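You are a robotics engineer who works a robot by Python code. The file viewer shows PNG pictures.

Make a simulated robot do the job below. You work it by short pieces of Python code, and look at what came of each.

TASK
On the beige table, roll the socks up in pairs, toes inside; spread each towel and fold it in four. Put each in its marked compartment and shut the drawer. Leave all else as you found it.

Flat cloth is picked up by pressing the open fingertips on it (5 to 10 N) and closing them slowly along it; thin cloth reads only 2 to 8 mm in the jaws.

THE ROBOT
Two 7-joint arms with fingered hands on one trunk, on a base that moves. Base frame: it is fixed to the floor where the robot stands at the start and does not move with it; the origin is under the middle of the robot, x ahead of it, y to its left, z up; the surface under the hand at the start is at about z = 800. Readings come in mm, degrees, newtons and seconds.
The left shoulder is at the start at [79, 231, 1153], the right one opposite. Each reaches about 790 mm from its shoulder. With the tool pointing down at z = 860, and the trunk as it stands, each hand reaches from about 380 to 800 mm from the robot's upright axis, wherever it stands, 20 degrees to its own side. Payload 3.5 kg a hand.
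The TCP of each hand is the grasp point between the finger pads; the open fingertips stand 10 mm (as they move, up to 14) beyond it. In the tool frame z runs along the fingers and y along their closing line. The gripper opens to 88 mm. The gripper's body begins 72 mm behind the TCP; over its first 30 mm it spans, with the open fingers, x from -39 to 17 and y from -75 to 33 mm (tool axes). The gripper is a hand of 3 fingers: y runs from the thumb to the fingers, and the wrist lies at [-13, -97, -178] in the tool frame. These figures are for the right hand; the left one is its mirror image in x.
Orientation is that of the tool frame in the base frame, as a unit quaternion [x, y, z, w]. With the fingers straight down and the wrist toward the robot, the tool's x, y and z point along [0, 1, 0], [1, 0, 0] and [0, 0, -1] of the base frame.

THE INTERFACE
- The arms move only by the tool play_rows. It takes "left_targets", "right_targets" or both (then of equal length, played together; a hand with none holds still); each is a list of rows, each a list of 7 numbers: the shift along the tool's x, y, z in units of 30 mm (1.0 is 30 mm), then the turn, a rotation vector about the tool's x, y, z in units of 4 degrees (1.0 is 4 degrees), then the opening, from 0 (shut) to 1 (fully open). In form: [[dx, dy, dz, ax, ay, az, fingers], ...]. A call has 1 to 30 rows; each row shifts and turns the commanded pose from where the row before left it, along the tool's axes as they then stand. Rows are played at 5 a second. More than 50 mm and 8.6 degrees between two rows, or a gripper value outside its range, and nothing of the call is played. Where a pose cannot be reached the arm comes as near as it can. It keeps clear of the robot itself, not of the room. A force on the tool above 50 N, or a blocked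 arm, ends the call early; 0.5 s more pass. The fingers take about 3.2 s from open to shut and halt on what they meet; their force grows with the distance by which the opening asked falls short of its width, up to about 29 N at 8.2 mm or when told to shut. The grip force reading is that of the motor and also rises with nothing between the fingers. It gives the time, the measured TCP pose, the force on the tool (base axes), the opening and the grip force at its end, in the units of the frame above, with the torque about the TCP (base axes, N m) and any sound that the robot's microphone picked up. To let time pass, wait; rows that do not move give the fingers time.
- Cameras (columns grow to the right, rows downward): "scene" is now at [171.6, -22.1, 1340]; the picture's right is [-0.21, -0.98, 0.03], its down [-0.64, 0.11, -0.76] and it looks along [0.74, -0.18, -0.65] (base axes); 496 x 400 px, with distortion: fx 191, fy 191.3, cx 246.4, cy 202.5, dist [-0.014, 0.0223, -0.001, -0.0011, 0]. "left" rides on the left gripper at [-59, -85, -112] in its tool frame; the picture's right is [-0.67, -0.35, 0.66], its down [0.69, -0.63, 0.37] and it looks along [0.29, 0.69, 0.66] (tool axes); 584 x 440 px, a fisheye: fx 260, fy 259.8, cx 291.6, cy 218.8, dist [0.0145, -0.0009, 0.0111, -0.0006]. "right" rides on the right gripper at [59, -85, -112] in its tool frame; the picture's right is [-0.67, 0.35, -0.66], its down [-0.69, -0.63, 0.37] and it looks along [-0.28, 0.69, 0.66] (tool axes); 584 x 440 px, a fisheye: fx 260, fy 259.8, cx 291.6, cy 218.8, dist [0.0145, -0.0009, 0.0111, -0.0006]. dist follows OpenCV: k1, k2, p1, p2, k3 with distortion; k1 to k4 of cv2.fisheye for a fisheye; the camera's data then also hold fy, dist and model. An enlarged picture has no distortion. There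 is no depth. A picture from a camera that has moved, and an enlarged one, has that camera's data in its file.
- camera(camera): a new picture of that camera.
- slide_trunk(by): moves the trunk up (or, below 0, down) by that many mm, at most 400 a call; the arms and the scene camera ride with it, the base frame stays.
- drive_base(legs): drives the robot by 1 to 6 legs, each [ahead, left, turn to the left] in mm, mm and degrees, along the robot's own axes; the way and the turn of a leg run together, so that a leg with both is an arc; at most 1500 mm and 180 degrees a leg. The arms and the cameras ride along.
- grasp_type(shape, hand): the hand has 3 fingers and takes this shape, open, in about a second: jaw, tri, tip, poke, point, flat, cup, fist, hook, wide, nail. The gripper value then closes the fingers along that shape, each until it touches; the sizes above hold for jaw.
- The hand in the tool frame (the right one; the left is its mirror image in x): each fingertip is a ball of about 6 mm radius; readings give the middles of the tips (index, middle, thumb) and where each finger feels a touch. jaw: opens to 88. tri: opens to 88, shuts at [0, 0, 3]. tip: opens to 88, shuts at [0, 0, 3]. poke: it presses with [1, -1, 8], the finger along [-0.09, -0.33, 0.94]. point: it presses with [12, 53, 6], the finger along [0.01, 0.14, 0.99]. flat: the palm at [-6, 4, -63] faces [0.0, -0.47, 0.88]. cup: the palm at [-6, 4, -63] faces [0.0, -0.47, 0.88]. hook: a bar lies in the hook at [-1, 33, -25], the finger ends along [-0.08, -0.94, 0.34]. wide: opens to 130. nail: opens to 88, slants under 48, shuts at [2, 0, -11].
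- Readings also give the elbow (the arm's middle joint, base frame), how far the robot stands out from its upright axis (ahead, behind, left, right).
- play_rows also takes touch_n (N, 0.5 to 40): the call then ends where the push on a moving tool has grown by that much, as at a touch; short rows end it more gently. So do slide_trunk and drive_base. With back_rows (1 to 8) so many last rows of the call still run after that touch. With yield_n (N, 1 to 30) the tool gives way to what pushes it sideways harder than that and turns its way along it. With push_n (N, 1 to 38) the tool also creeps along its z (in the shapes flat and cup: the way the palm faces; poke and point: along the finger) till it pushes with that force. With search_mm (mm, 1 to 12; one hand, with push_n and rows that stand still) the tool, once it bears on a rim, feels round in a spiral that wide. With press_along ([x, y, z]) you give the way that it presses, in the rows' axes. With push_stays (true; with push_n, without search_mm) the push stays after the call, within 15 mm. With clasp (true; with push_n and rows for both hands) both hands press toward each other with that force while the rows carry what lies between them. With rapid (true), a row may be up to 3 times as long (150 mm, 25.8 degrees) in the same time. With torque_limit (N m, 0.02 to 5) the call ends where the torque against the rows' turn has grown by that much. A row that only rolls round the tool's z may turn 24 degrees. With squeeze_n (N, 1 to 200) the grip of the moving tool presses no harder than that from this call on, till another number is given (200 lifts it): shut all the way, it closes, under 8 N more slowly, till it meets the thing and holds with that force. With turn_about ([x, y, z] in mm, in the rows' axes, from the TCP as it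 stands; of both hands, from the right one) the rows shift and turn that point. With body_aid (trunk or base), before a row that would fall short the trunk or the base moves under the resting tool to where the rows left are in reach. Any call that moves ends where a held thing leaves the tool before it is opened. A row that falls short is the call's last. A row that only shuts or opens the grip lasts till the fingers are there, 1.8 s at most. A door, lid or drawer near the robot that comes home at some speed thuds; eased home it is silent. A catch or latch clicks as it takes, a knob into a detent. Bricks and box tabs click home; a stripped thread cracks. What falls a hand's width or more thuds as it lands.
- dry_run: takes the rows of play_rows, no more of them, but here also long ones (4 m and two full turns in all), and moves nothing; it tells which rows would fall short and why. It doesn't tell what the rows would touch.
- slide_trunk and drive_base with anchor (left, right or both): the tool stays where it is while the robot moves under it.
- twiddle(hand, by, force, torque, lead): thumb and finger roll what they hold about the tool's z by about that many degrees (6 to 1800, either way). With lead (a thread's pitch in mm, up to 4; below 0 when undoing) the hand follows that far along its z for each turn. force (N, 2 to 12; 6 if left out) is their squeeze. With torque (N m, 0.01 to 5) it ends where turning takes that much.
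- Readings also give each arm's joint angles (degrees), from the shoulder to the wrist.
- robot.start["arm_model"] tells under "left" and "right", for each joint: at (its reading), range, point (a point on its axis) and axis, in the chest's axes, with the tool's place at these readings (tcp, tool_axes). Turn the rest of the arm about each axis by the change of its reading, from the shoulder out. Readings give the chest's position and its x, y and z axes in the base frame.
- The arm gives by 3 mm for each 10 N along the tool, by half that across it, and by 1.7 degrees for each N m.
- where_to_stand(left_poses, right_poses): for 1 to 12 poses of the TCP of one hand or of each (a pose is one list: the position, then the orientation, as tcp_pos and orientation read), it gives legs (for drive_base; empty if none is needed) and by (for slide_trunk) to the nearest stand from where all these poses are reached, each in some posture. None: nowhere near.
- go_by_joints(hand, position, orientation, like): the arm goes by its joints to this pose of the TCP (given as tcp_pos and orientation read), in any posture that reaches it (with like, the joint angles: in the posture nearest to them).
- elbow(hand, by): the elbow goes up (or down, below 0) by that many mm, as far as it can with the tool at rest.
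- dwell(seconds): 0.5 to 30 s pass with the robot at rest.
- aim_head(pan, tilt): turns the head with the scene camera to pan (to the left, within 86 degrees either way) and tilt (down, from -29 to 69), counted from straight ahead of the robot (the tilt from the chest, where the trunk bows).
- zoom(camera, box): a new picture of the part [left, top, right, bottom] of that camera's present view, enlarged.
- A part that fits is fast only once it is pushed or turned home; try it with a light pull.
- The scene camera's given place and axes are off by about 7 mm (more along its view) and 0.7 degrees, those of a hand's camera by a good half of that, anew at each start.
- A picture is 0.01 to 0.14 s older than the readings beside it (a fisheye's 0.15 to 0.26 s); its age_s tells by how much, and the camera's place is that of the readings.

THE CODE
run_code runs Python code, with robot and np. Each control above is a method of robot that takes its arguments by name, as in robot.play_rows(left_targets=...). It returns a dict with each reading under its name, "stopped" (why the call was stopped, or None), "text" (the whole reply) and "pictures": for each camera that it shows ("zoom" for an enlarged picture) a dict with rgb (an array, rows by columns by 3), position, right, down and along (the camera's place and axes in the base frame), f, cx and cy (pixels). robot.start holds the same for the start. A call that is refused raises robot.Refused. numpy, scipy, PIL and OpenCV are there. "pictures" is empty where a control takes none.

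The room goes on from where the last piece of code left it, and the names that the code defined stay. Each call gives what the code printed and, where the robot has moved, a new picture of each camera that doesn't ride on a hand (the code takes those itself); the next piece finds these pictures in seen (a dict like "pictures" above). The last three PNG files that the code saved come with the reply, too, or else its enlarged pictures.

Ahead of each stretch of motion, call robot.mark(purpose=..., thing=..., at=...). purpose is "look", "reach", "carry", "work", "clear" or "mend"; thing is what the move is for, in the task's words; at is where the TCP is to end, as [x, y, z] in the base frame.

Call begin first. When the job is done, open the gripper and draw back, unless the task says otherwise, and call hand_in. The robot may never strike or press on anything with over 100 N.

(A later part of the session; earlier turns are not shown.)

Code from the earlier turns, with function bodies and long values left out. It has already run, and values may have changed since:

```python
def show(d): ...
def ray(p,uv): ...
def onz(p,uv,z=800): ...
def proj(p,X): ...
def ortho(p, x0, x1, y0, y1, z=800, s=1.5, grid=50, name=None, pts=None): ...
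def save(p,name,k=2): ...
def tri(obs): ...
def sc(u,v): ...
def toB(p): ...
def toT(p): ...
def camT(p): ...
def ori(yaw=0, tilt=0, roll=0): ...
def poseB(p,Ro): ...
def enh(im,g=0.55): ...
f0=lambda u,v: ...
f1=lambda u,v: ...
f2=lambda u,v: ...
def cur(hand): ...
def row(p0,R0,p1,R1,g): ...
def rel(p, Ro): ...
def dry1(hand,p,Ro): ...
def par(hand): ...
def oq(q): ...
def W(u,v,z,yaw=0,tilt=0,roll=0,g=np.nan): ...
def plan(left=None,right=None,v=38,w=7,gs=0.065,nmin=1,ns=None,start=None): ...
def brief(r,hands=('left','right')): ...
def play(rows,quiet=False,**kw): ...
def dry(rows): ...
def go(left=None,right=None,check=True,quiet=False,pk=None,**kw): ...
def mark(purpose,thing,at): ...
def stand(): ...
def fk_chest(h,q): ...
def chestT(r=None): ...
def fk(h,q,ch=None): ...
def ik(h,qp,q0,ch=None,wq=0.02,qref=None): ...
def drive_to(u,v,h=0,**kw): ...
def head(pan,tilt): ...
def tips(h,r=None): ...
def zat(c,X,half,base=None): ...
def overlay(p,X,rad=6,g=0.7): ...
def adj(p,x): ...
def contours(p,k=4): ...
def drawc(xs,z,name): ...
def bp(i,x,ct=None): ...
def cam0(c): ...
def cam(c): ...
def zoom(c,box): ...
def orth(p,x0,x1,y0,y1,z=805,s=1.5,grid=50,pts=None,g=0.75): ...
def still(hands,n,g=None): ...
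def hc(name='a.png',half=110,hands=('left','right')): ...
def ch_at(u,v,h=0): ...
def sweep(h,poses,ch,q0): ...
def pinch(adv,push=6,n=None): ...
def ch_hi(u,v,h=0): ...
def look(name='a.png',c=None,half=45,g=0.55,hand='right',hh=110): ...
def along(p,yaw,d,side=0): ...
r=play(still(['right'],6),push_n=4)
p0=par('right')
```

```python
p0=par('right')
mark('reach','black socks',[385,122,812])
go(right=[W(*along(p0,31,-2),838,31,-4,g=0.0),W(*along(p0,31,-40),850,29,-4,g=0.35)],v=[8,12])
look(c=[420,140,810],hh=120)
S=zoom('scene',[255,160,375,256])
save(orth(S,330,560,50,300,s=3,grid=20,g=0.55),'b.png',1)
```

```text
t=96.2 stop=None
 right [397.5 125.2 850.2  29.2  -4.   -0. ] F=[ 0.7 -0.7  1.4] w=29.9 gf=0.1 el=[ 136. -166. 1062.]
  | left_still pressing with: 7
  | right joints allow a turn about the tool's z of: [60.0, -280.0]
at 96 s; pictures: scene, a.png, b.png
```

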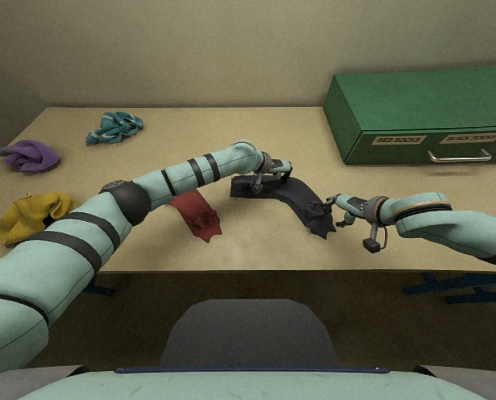

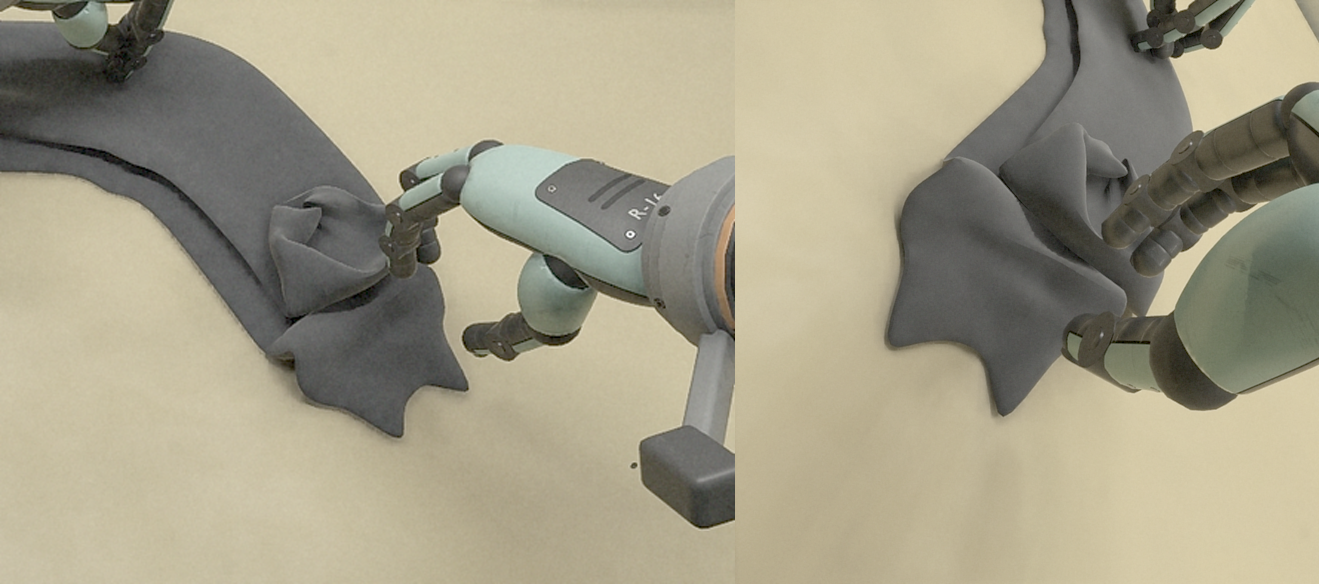

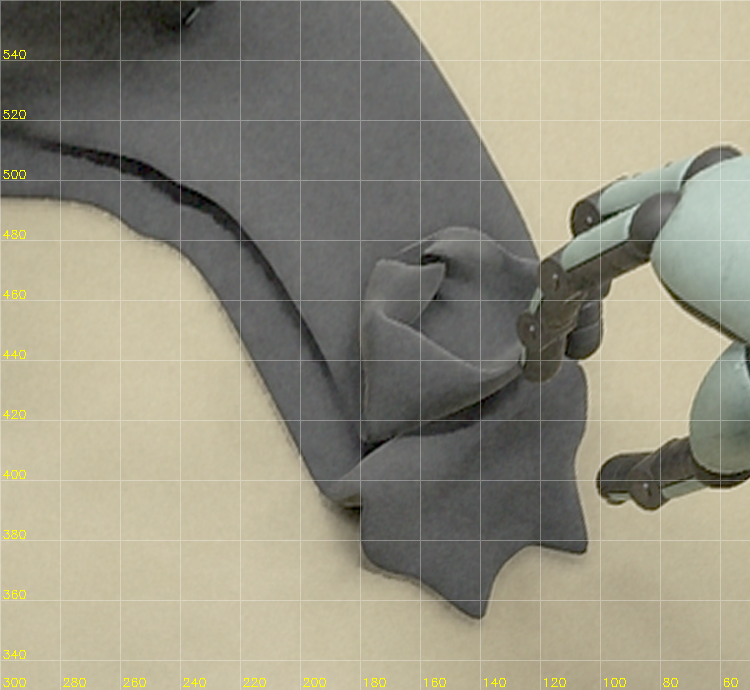

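```python
mark('work','black socks',[480,180,835])
go(right=[W(394,135.5,826,27,-4,g=0.32),W(393,135,814,27,-4,g=0.32)],v=8)
r=play(still(['right'],4),push_n=6,quiet=True)
r=pinch({'right':9})
p0=par('right')
go(right=[W(*along(p0,28,6),836,28,12),W(*along(p0,28,42),852,28,40)],v=10,w=6)
look(c=[440,150,820],hh=120)
```

```text
t=97.7 stop=None
 right [392.5 134.6 813.6  27.1  -3.9   0.2] F=[ 0.5 -0.7  1.5] w=30.4 gf=5.4 el=[ 132. -156. 1022.]
  | left_still pressing with: 7
  | right joints allow a turn about the tool's z of: [100.0, -280.0]
t=101.2 stop=None
 right [400.6 139.7 811.   27.1  -4.1   0.2] F=[-0.4 -1.3  7.8] w=4.2 gf=28.8 el=[ 138. -152. 1015.]
  | left_mean force: [-1.21, 1.4, 6.68]
  | left_still pressing with: 7
  | right_mean force: [-0.38, -1.2, 7.32]
  | right joints allow a turn about the tool's z of: [100.0, -280.0]
t=103.9 stop=None
 right [438.1 158.  848.9  27.8  40.   -0.3] F=[0.1 0.3 1.9] w=0.7 gf=28.7 el=[ 307.  -66. 1064.]
  | left_still pressing with: 7
  | right joints allow a turn about the tool's z of: [90.0, -80.0]
at 104 s; pictures: scene, a.png
```

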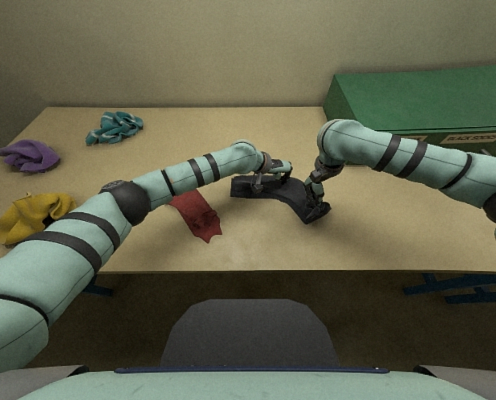

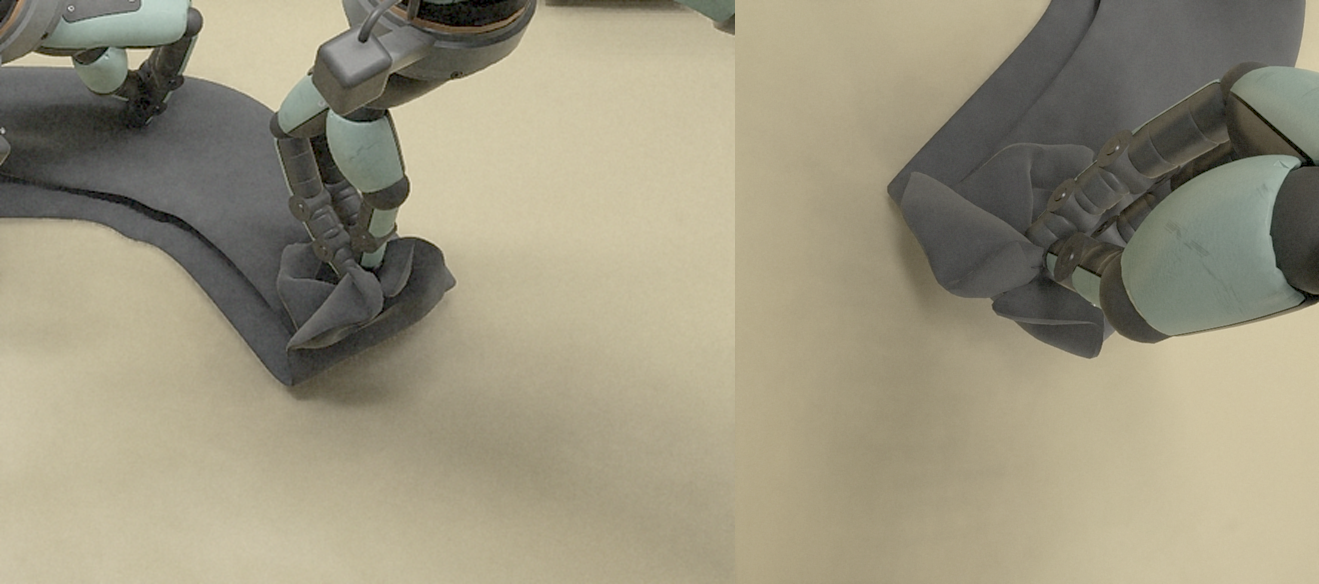

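```python
p1=par('right')
go(left=[W(550,275,860,-68,-15),W(520,430,930,-50,-10,g=0.2)],right=[W(*along(p1,28,14),850,28,44),W(*along(p1,28,50),832,28,58)],v=[15,25],w=6)
look(c=[460,165,820],hh=120)
```

```text
t=107.3 stop=None
 left [519.1 431.5 927.4 -49.7 -10.2  -0.2] F=[-1.   2.2  1.2] w=16.1 gf=0.1 el=[ 310.  791. 1071.]
 right [482.1 182.  832.4  28.   58.3   0.4] F=[-0.3  1.1  3.2] w=0.0 gf=28.6 el=[ 362.   29. 1063.]
  | left joints allow a turn about the tool's z of: [260.0, -80.0]
  | right joints allow a turn about the tool's z of: [90.0, -60.0]
at 108 s; pictures: scene, a.png
```

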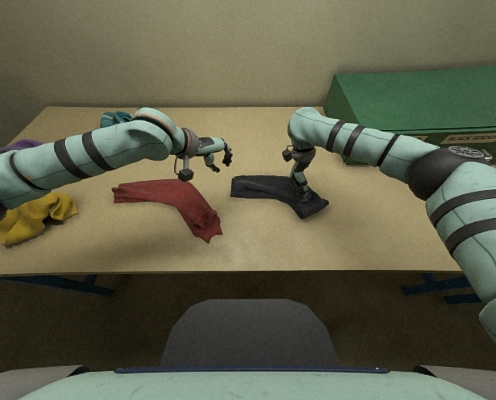

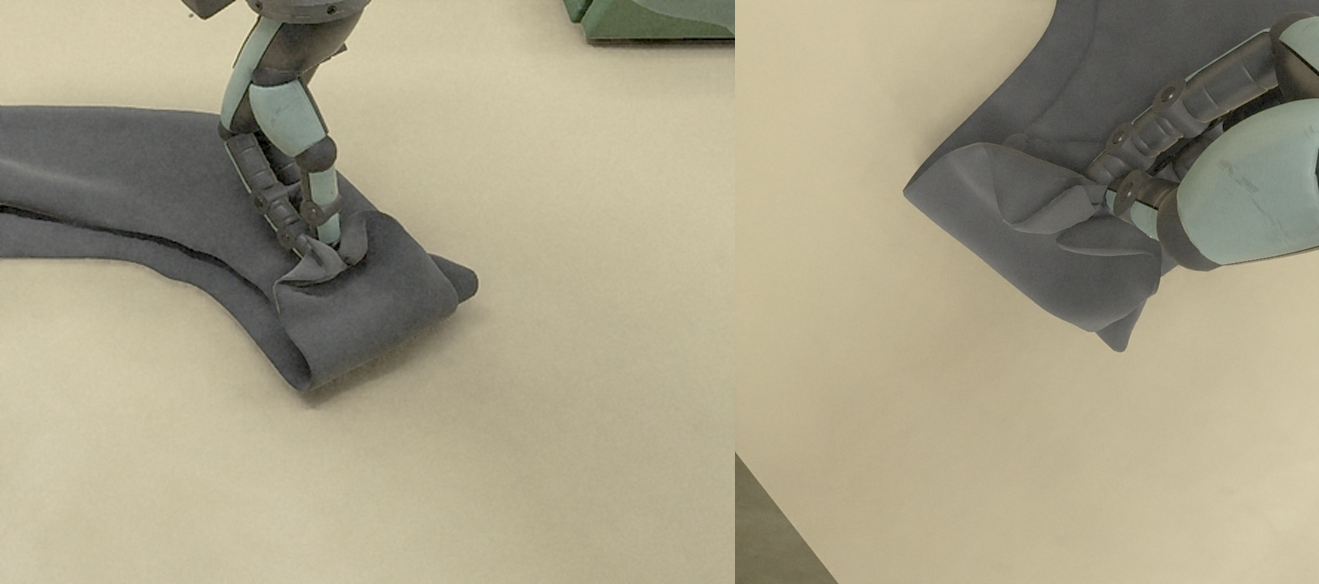

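```python
p1=par('right')
go(right=[W(*along(p1,28,0),826,28,48,g=0),W(*along(p1,28,2),830,28,46,g=0.2),W(*along(p1,28,18),852,28,38,g=0.3),W(*along(p1,28,-15),872,30,-5,g=0.6)],v=10,w=6)
look(c=[465,170,812],hh=120)
S=zoom('scene',[255,150,375,246])
save(orth(S,380,620,70,330,s=3,grid=20,g=0.55),'b.png',1)
```

```text
t=111.0 stop=None
 right [468.8 174.2 872.4  30.2  -4.9  -0.2] F=[ 1.3 -0.2  0.5] w=52.6 gf=0.1 el=[ 210. -125. 1018.]
  | right joints allow a turn about the tool's z of: [60.0, -280.0]
at 111 s; pictures: scene, a.png, b.png
```

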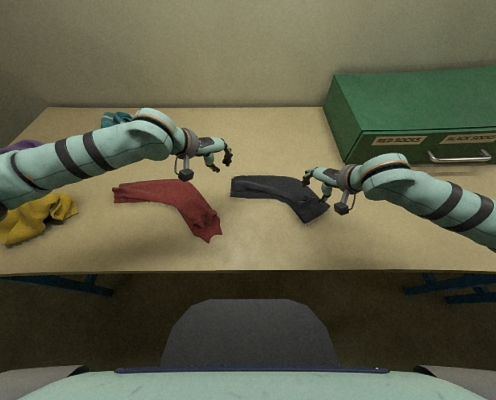

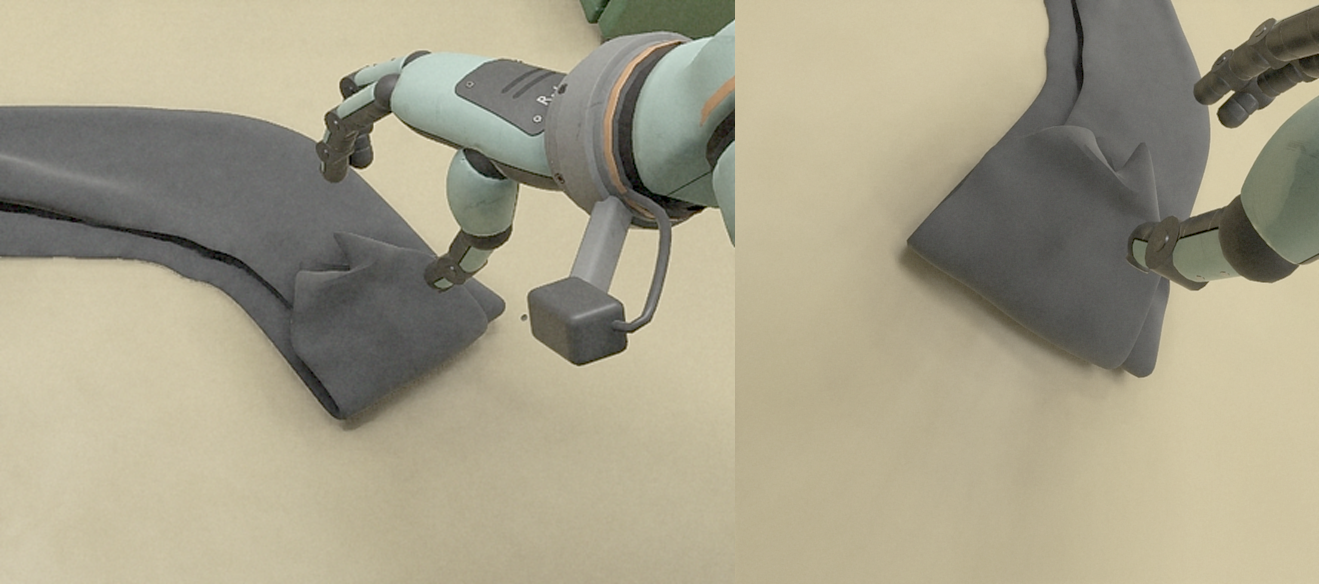

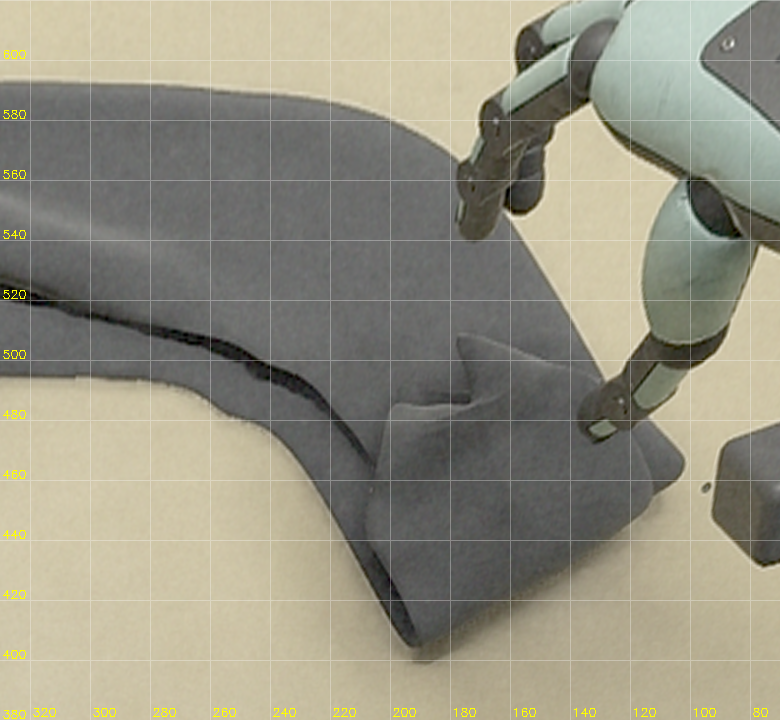

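```python
b=np.array([428,152.]); yw=31
mark('work','black socks',[*along(b,yw,95),835])
go(right=[W(*along(b,yw,9),840,yw,-16,g=0.42),W(*along(b,yw,9),818,yw,-16,g=0.42)],v=[18,8])
print(tips('right'))
r=play(still(['right'],4),push_n=5)
look(c=[445,160,812],hh=120)
```

```text
t=112.5 stop=None
 right [435.5 157.6 817.8  30.7 -15.9   0. ] F=[ 0.5 -2.1  0.5] w=37.2 gf=0.0 el=[ 125. -139.  982.]
  | right joints allow a turn about the tool's z of: [100.0, -30.0]
[[453.1 174.  820.9]
 [461.1 162.2 821.1]
 [415.  145.3 809.7]]
t=113.5 stop=None
 right [435.6 157.4 816.9  30.8 -15.8  -0. ] F=[-0.1 -2.2  4.1] w=37.2 gf=0.1 el=[ 125. -139.  982.]
  | left_mean force: [0.3, 1.85, 1.9]
  | right_mean force: [-0.29, -2.25, 3.14]
  | right_touch: [-, -, [3.2, -28.2, 9.9]]
  | right joints allow a turn about the tool's z of: [100.0, -30.0]
at 114 s; pictures: scene, a.png
```

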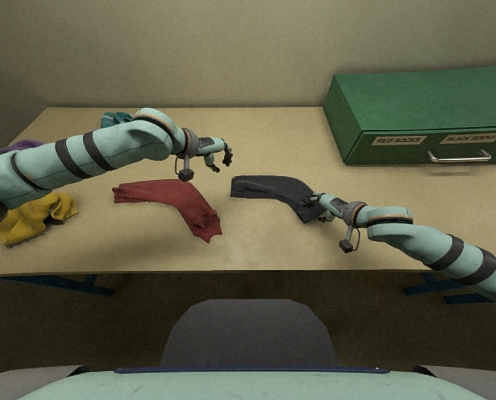

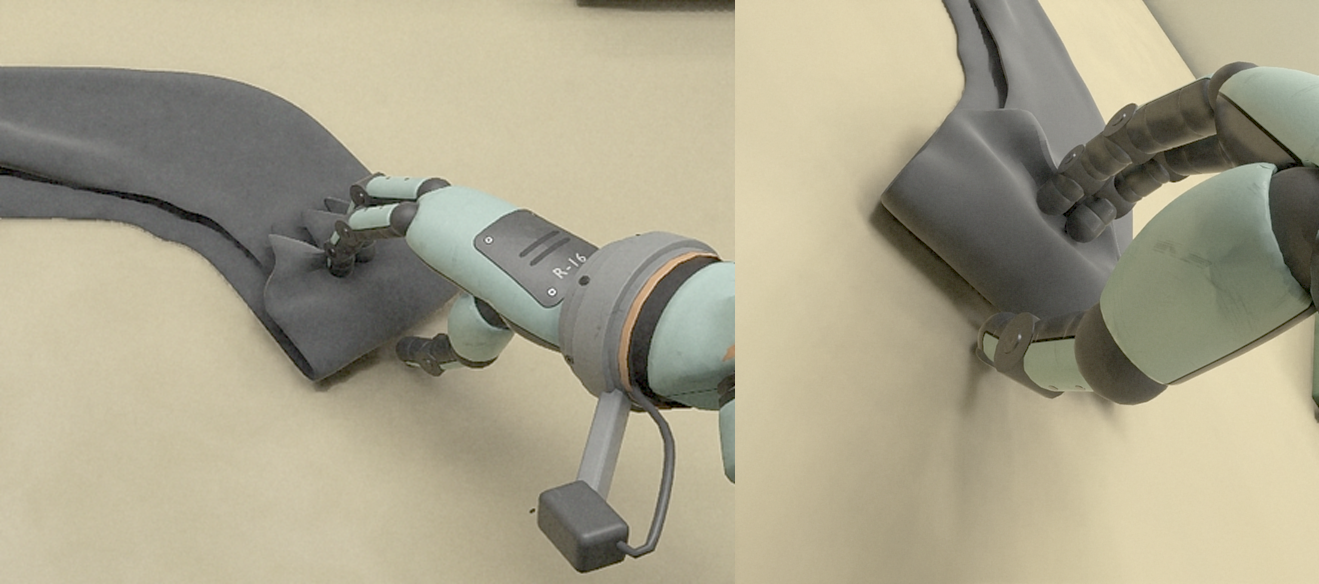

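```python
p0=par('right')
go(right=[W(*along(p0,yw,10),814.5,yw,-16,g=0.0),W(*along(p0,yw,10),814.5,yw,-16,g=0.0)],gs=0.05,ns=[0,2])
print(tips('right'))
look('a.png',c=[450,165,815],hh=120)
p0=par('right')
go(right=[W(*along(p0,yw,8),832,yw,5),W(*along(p0,yw,36),846,yw,35)],v=9,w=6)
look('b.png',c=[475,180,820],hh=120)
```

```text
t=115.9 stop=None
 right [444.7 162.6 814.2  30.7 -15.9   0. ] F=[ 0.2 -2.5  3.5] w=9.5 gf=29.0 el=[ 134. -132.  975.]
  | left_mean force: [-0.2, 1.77, 1.7]
  | right_mean force: [-0.18, -2.29, 3.41]
  | right joints allow a turn about the tool's z of: [100.0, -30.0]
[[451.2 171.9 814. ]
 [459.  160.8 814.2]
 [441.4 160.4 813.6]]
t=119.1 stop=None
 right [475.3 182.3 845.6  31.2  34.7  -0.2] F=[-1.9  0.3  3.7] w=5.9 gf=29.2 el=[ 321.  -45. 1055.]
  | right joints allow a turn about the tool's z of: [110.0, -80.0]
at 119 s; pictures: scene, a.png, b.png
```

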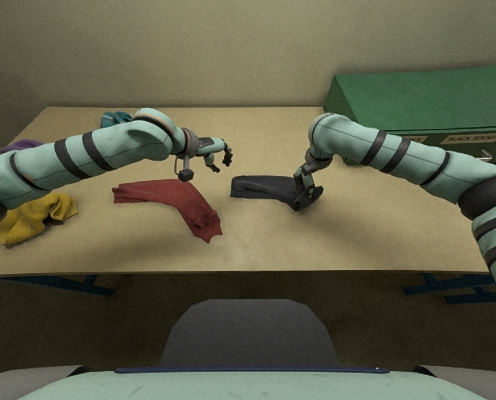

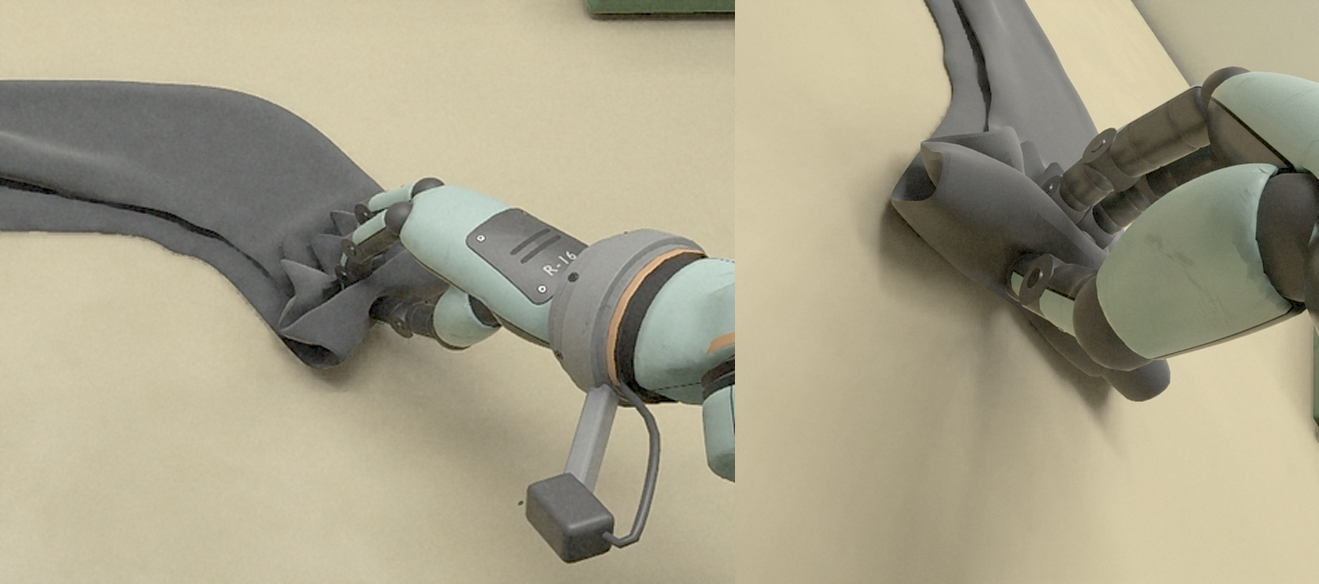

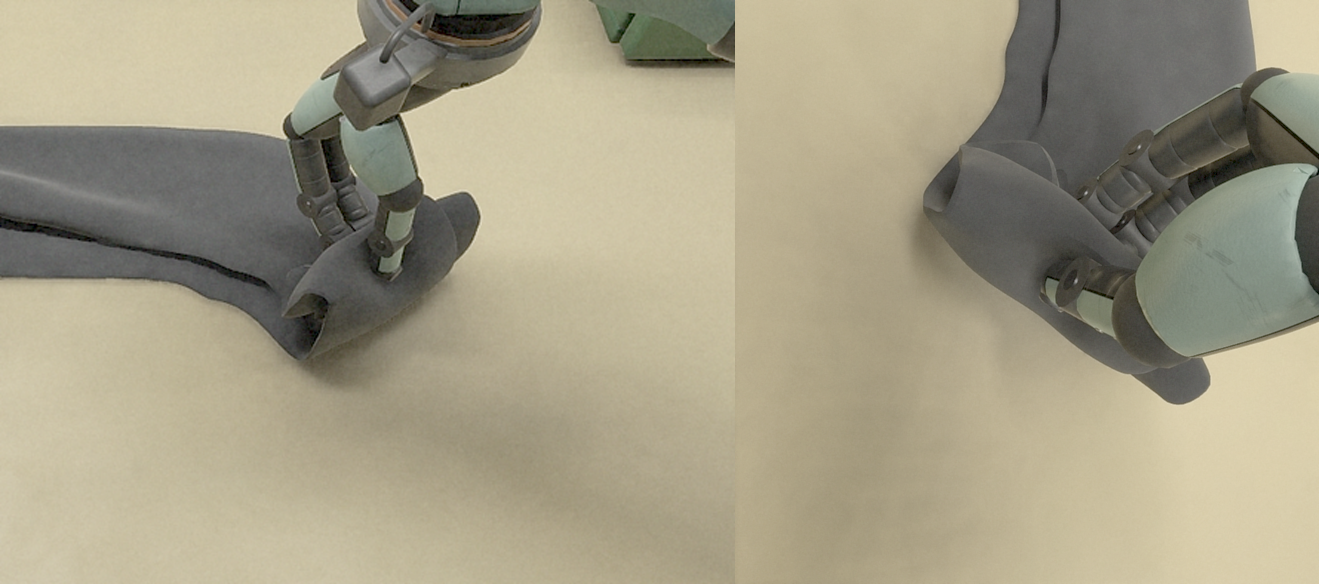

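```python
p1=par('right')
go(right=[W(*along(p1,34,18),842,36,50),W(*along(p1,36,32),832,42,60)],v=9,w=6)
look('a.png',c=[495,195,815],hh=120)
p1=par('right')
go(right=[W(*along(p1,42,2),837,42,58,g=0.25),W(*along(p1,42,24),856,42,48,g=0.35),W(*along(p1,42,-12),874,48,-5,g=0.6)],v=10,w=6.5)
look('b.png',c=[495,195,812],hh=120)
S=zoom('scene',[245,150,365,246])
save(orth(S,400,620,90,350,s=3,grid=20,g=0.55),'c.png',1)
```

```text
t=120.7 stop=None
 right [501.7 201.4 831.8  42.   59.9   0.2] F=[-0.4  2.1  2.3] w=4.4 gf=29.4 el=[ 373.   75. 1062.]
  | right joints allow a turn about the tool's z of: [70.0, -40.0]
t=124.6 stop=None
 right [492.4 192.7 873.4  47.9  -4.8  -0. ] F=[ 0.3 -1.2  0.9] w=52.4 gf=0.1 el=[ 229. -104.  997.]
  | right joints allow a turn about the tool's z of: [80.0, -260.0]
at 125 s; pictures: scene, a.png, b.png, c.png
```

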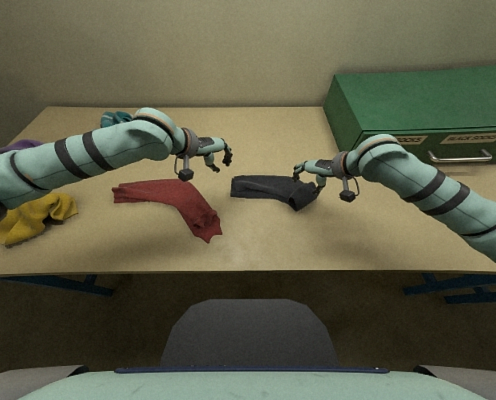

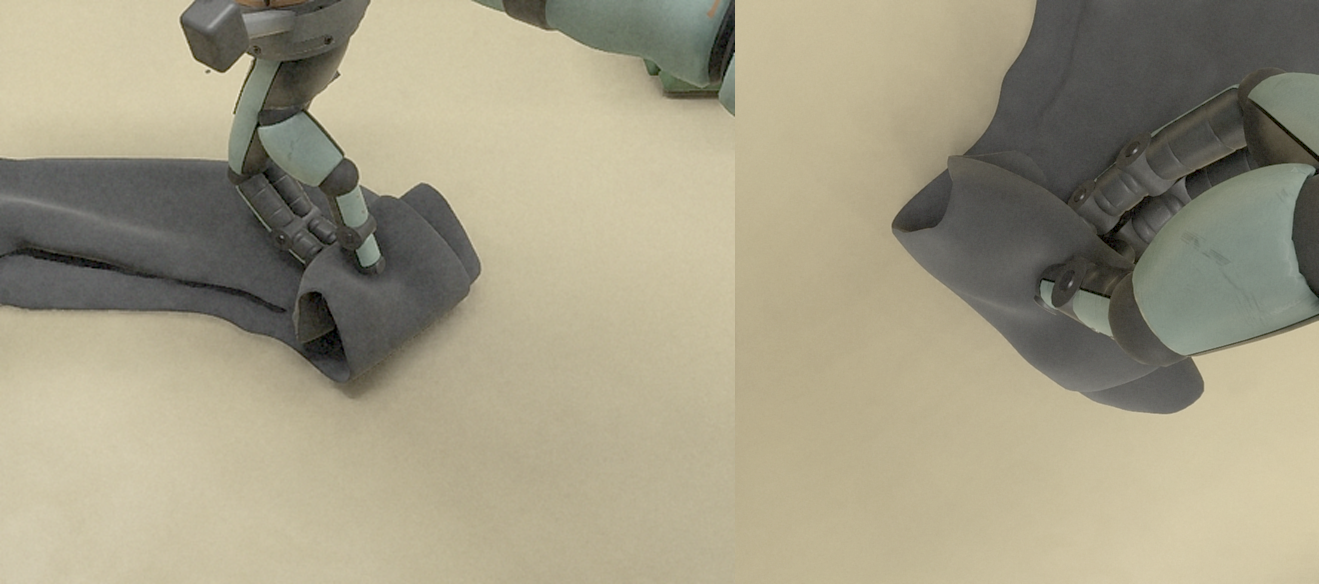

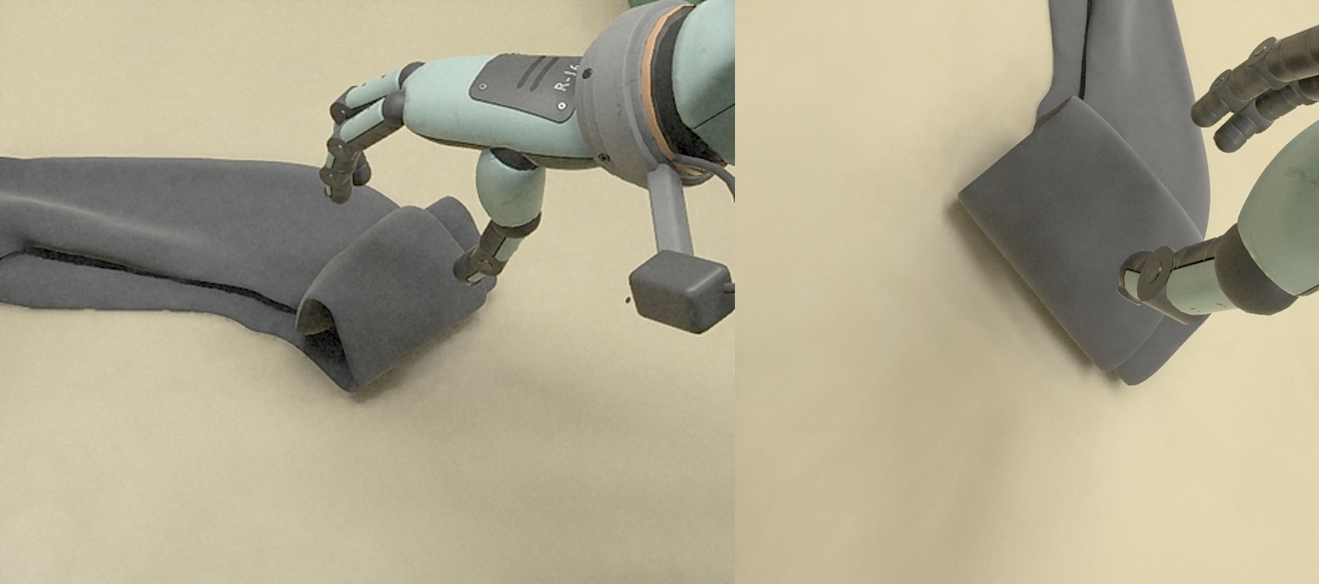

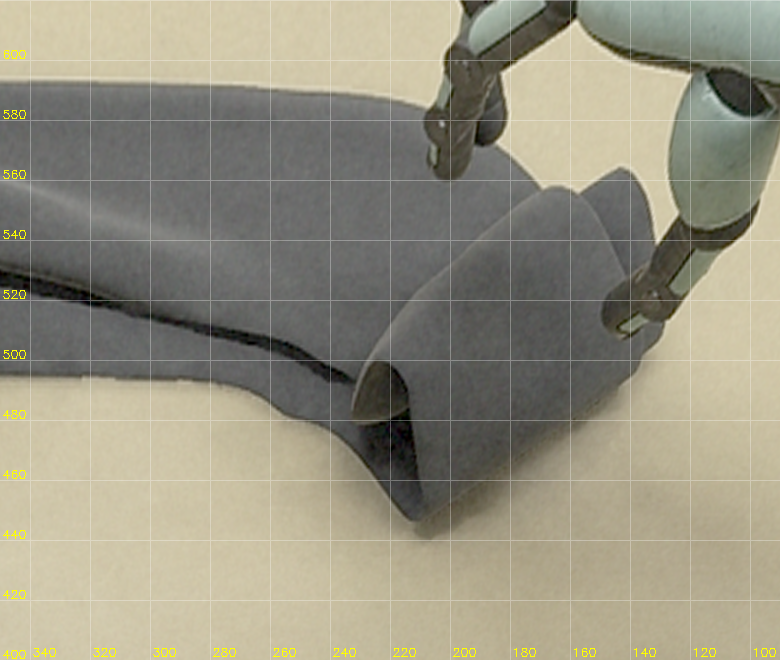

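```python
def grab(b,yw,tl=-20,g=0.42,back=12,zt=809.0,zend=815,adv=10,hand='right',zap=850):
    hw=(g*88+12)/2; t=np.radians(tl)
    s=-back+hw*np.cos(t)+2.0*np.sin(t); z=zt-hw*np.sin(t)+2.0*np.cos(t)
    c=along(b,yw,s)
    return go(**{hand:[W(*c,zap,yw,tl,g=g),W(*c,z,yw,tl,g=g),W(*c,z,yw,tl,g=g),W(*along(c,yw,adv),zend,yw,tl,g=0),W(*along(c,yw,adv),zend,yw,tl,g=0)]},v=[18,9,9,9,9],gs=0.055,ns=[0,0,1,0,2])
mark('work','black socks',[532,238,836])
grab([477,171],40,tl=-21,zend=816)
p0=par('right')
look('a.png',c=[495,190,815],hh=120)
go(right=[W(*along(p0,42,6),833,42,3),W(*along(p0,46,34),849,54,35),W(*along(p0,52,70),836,68,60)],v=9,w=6.5)
look('b.png',c=[520,230,820],hh=120)
```

```text
t=128.8 stop=None
 right [491.8 183.9 818.2  40.1 -21.1  -0.1] F=[-0.6 -1.3  4.2] w=10.8 gf=28.9 el=[149. -95. 929.]
  | left_mean force: [1.07, 0.31, 0.56]
  | right_mean force: [-0.76, -1.11, 4.16]
  | right joints allow a turn about the tool's z of: [80.0, -260.0]
t=132.3 stop=None
 right [535.8 239.7 834.3  68.   59.9  -0.1] F=[-1.7  2.2  1. ] w=4.2 gf=29.0 el=[ 376.  138. 1056.]
  | right joints allow a turn about the tool's z of: [40.0, -20.0]
at 132 s; pictures: scene, a.png, b.png
```

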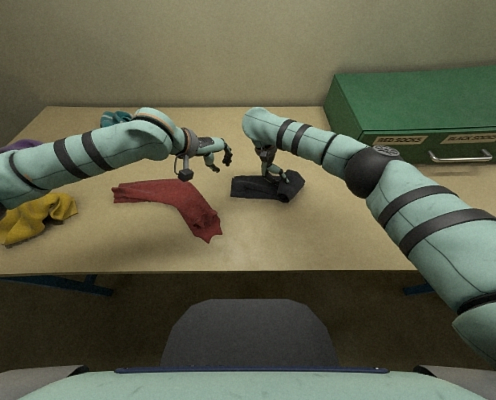

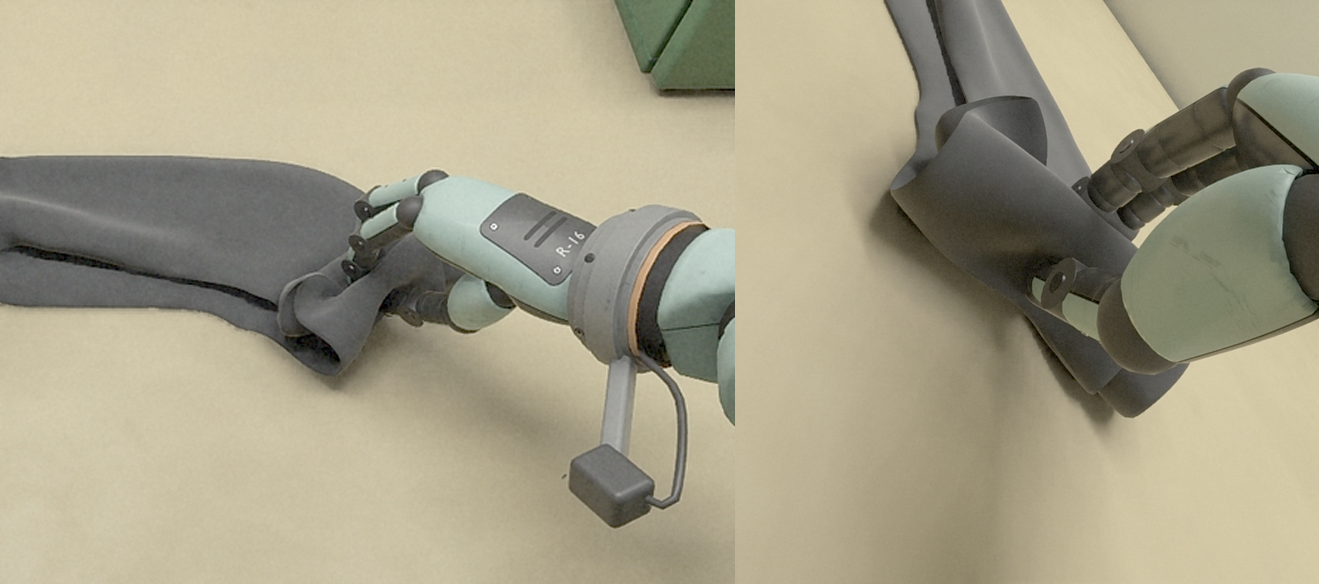

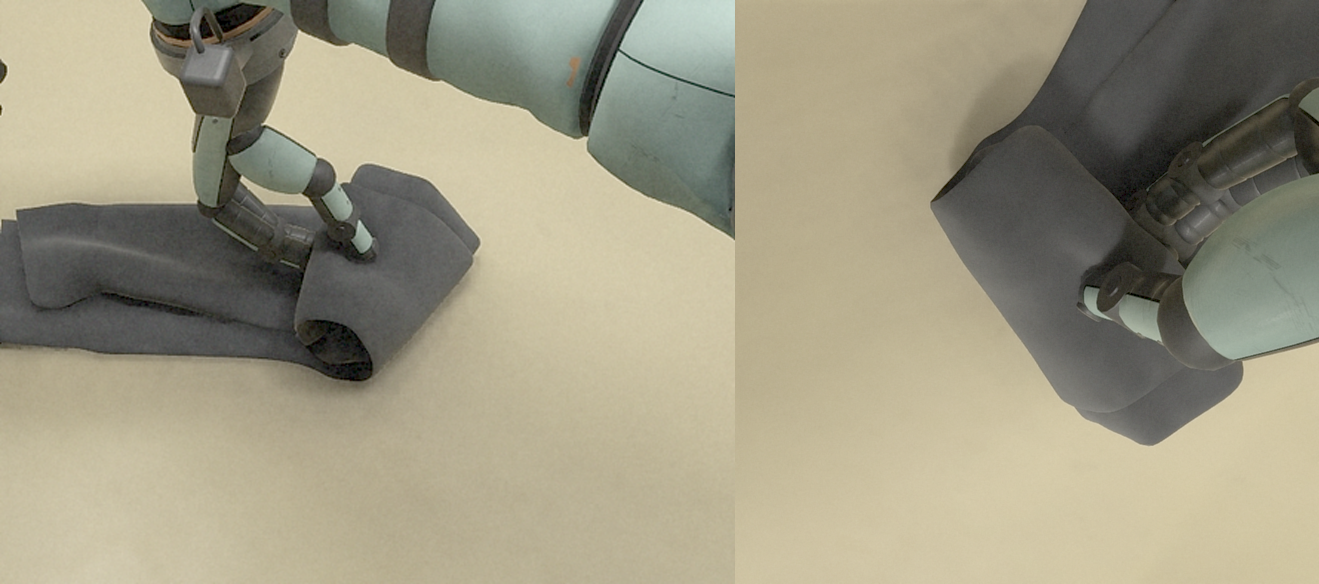

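```python
def letgo(yn,hand='right',zup=878,back=-14):
    p=par(hand);y=p[3];t=p[4]
    return go(**{hand:[W(*along(p,y,2),p[2]+4,y,t-2,g=0.25),W(*along(p,y,24),p[2]+24,y,t-12,g=0.35),W(*along(p,y,back),zup,yn,-8,g=0.45)]},v=10,w=6.5)
letgo(66)
look('a.png',c=[530,235,812],hh=120)
S=zoom('scene',[220,145,350,249])
save(orth(S,430,650,130,450,s=3,grid=20,g=0.55),'c.png',1)
```

```text
t=136.0 stop=None
 right [531.3 225.9 878.5  65.8  -7.9  -0. ] F=[-0.  -0.6  0.5] w=38.1 gf=0.0 el=[265. -50. 966.]
  | right joints allow a turn about the tool's z of: [110.0, -230.0]
at 136 s; pictures: scene, a.png, c.png
```

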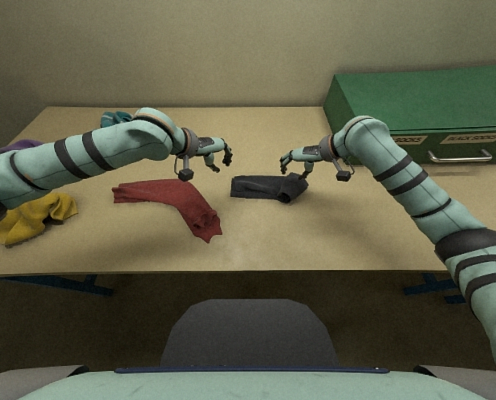

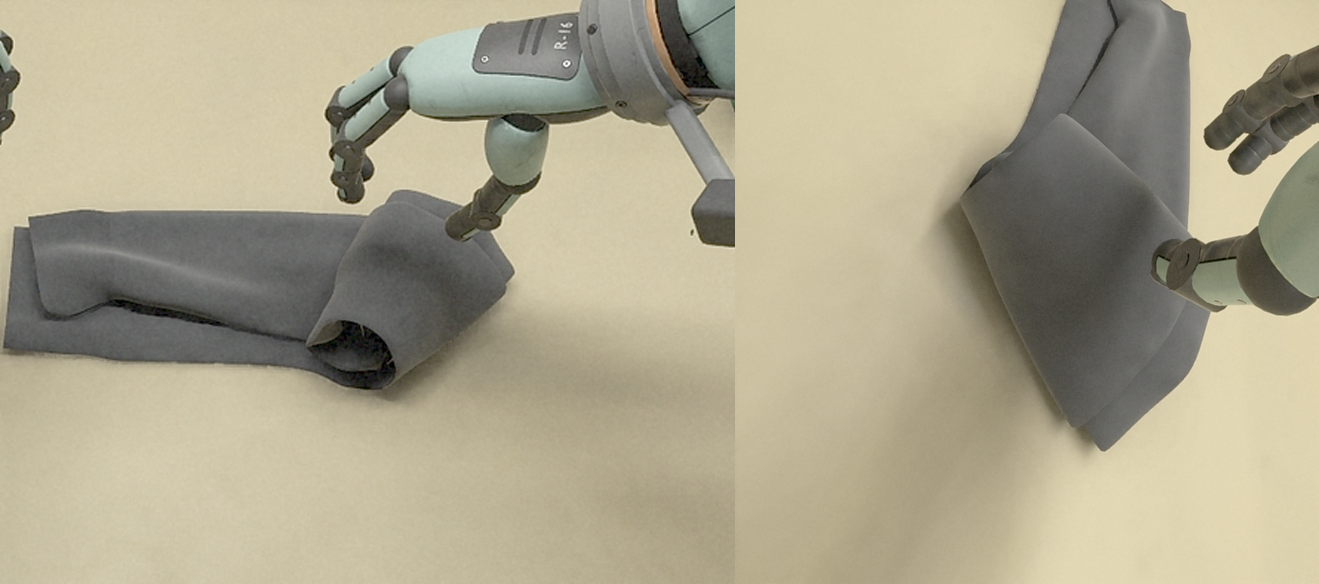

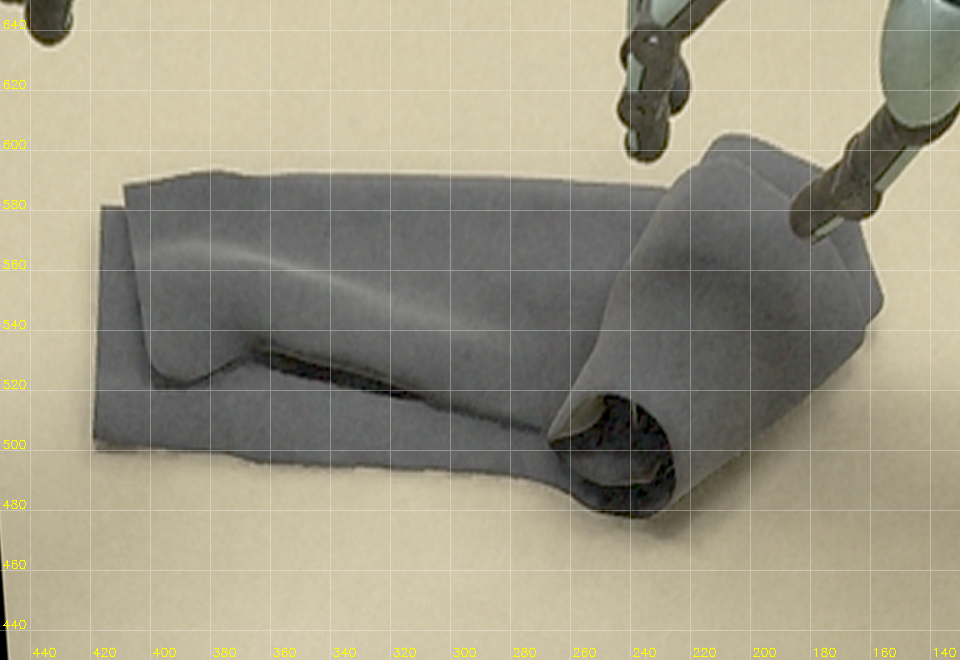

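```python
mark('work','black socks',[548,292,838])
drive_to(20,490,0,anchor='right')
grab([521,187],53,tl=-20,g=0.46,zend=816)
p0=par('right')
look('a.png',c=[530,215,815],hh=120)
go(right=[W(*along(p0,60,7),835,56,3),W(*along(p0,74,42),855,72,35),W(*along(p0,82,86),838,92,60)],v=9,w=6.5)
look('b.png',c=[540,280,820],hh=120)
```

```text
stand [ 19.  479.3   0. ]
t=139.3 stop=None
 left [528.2 557.4 927.4 -49.3 -10.2  -0.2] F=[-1.3  0.   1.4] w=16.5 gf=0.0 el=[ 317.  916. 1071.]
 right [530.4 225.  878.   66.3  -8.    0.1] F=[ 0.6 -1.1  1.4] w=38.1 gf=0.1 el=[225.  18. 984.]
t=144.2 stop=None
 right [533.7 205.  818.1  53.1 -20.2  -0.1] F=[ 1.3 -3.5  6.7] w=8.8 gf=29.1 el=[167.  34. 925.]
  | left_mean force: [-1.0, -0.19, 2.12]
  | right_mean force: [0.22, -2.85, 5.91]
  | right joints allow a turn about the tool's z of: [170.0, -210.0]
t=147.5 stop=None
 right [547.  291.1 836.3  92.2  60.2   0.3] F=[-0.6  2.1  1.8] w=2.2 gf=29.2 el=[ 373.  175. 1039.]
  | right joints allow a turn about the tool's z of: [180.0, -50.0]
at 148 s; pictures: scene, a.png, b.png
```

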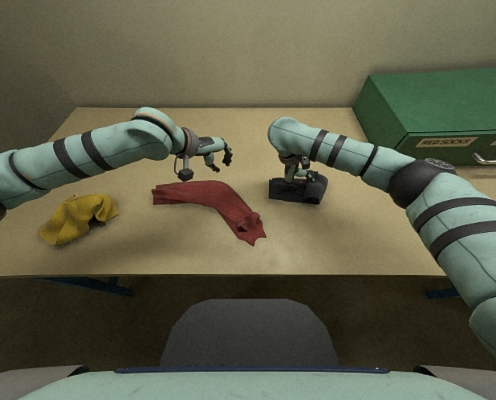

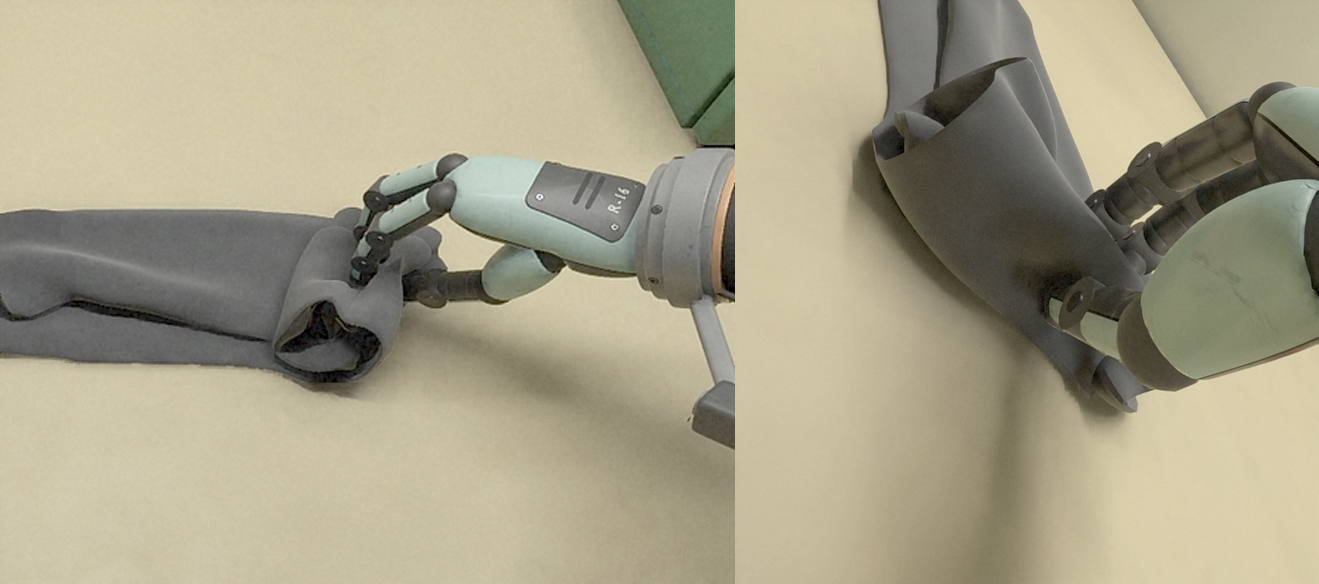

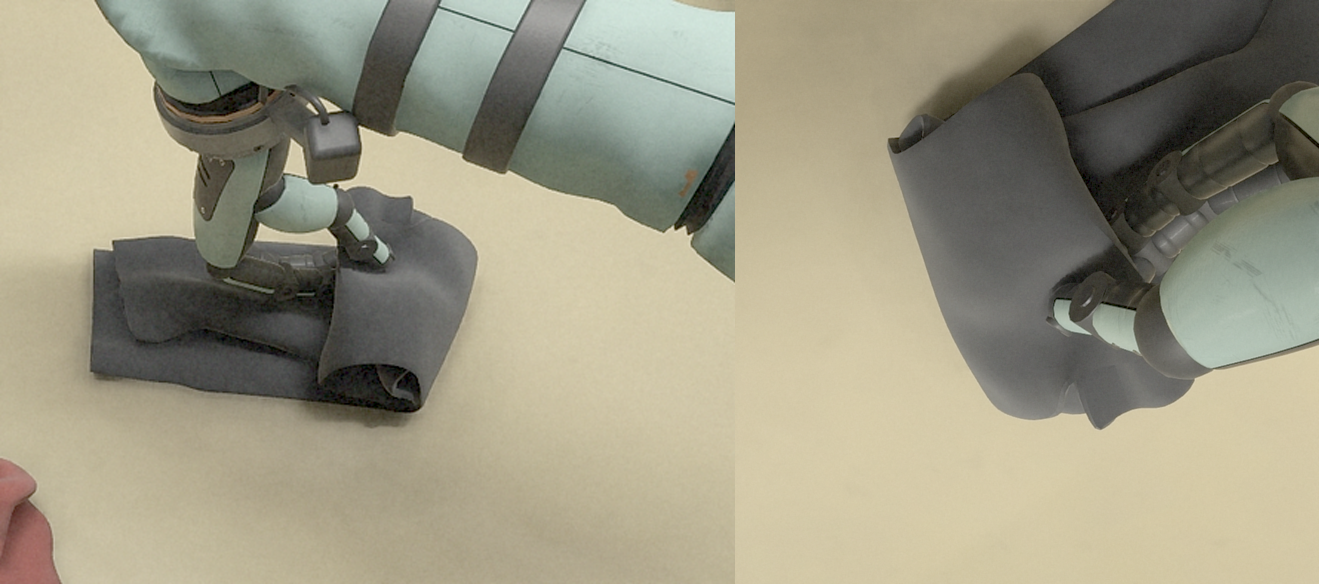

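```python
letgo(85,zup=882,back=-22)
look('a.png',c=[540,290,812],hh=120)
S=zoom('scene',[240,145,370,249])
save(orth(S,430,650,170,490,s=3,grid=20,g=0.55),'c.png',1)
```

```text
t=151.5 stop=None
 right [547.2 268.5 880.9  85.   -8.2  -0. ] F=[ 0.1 -0.4  1.6] w=38.5 gf=0.0 el=[278.  63. 979.]
  | right joints allow a turn about the tool's z of: [140.0, -70.0]
at 151 s; pictures: scene, a.png, c.png
```

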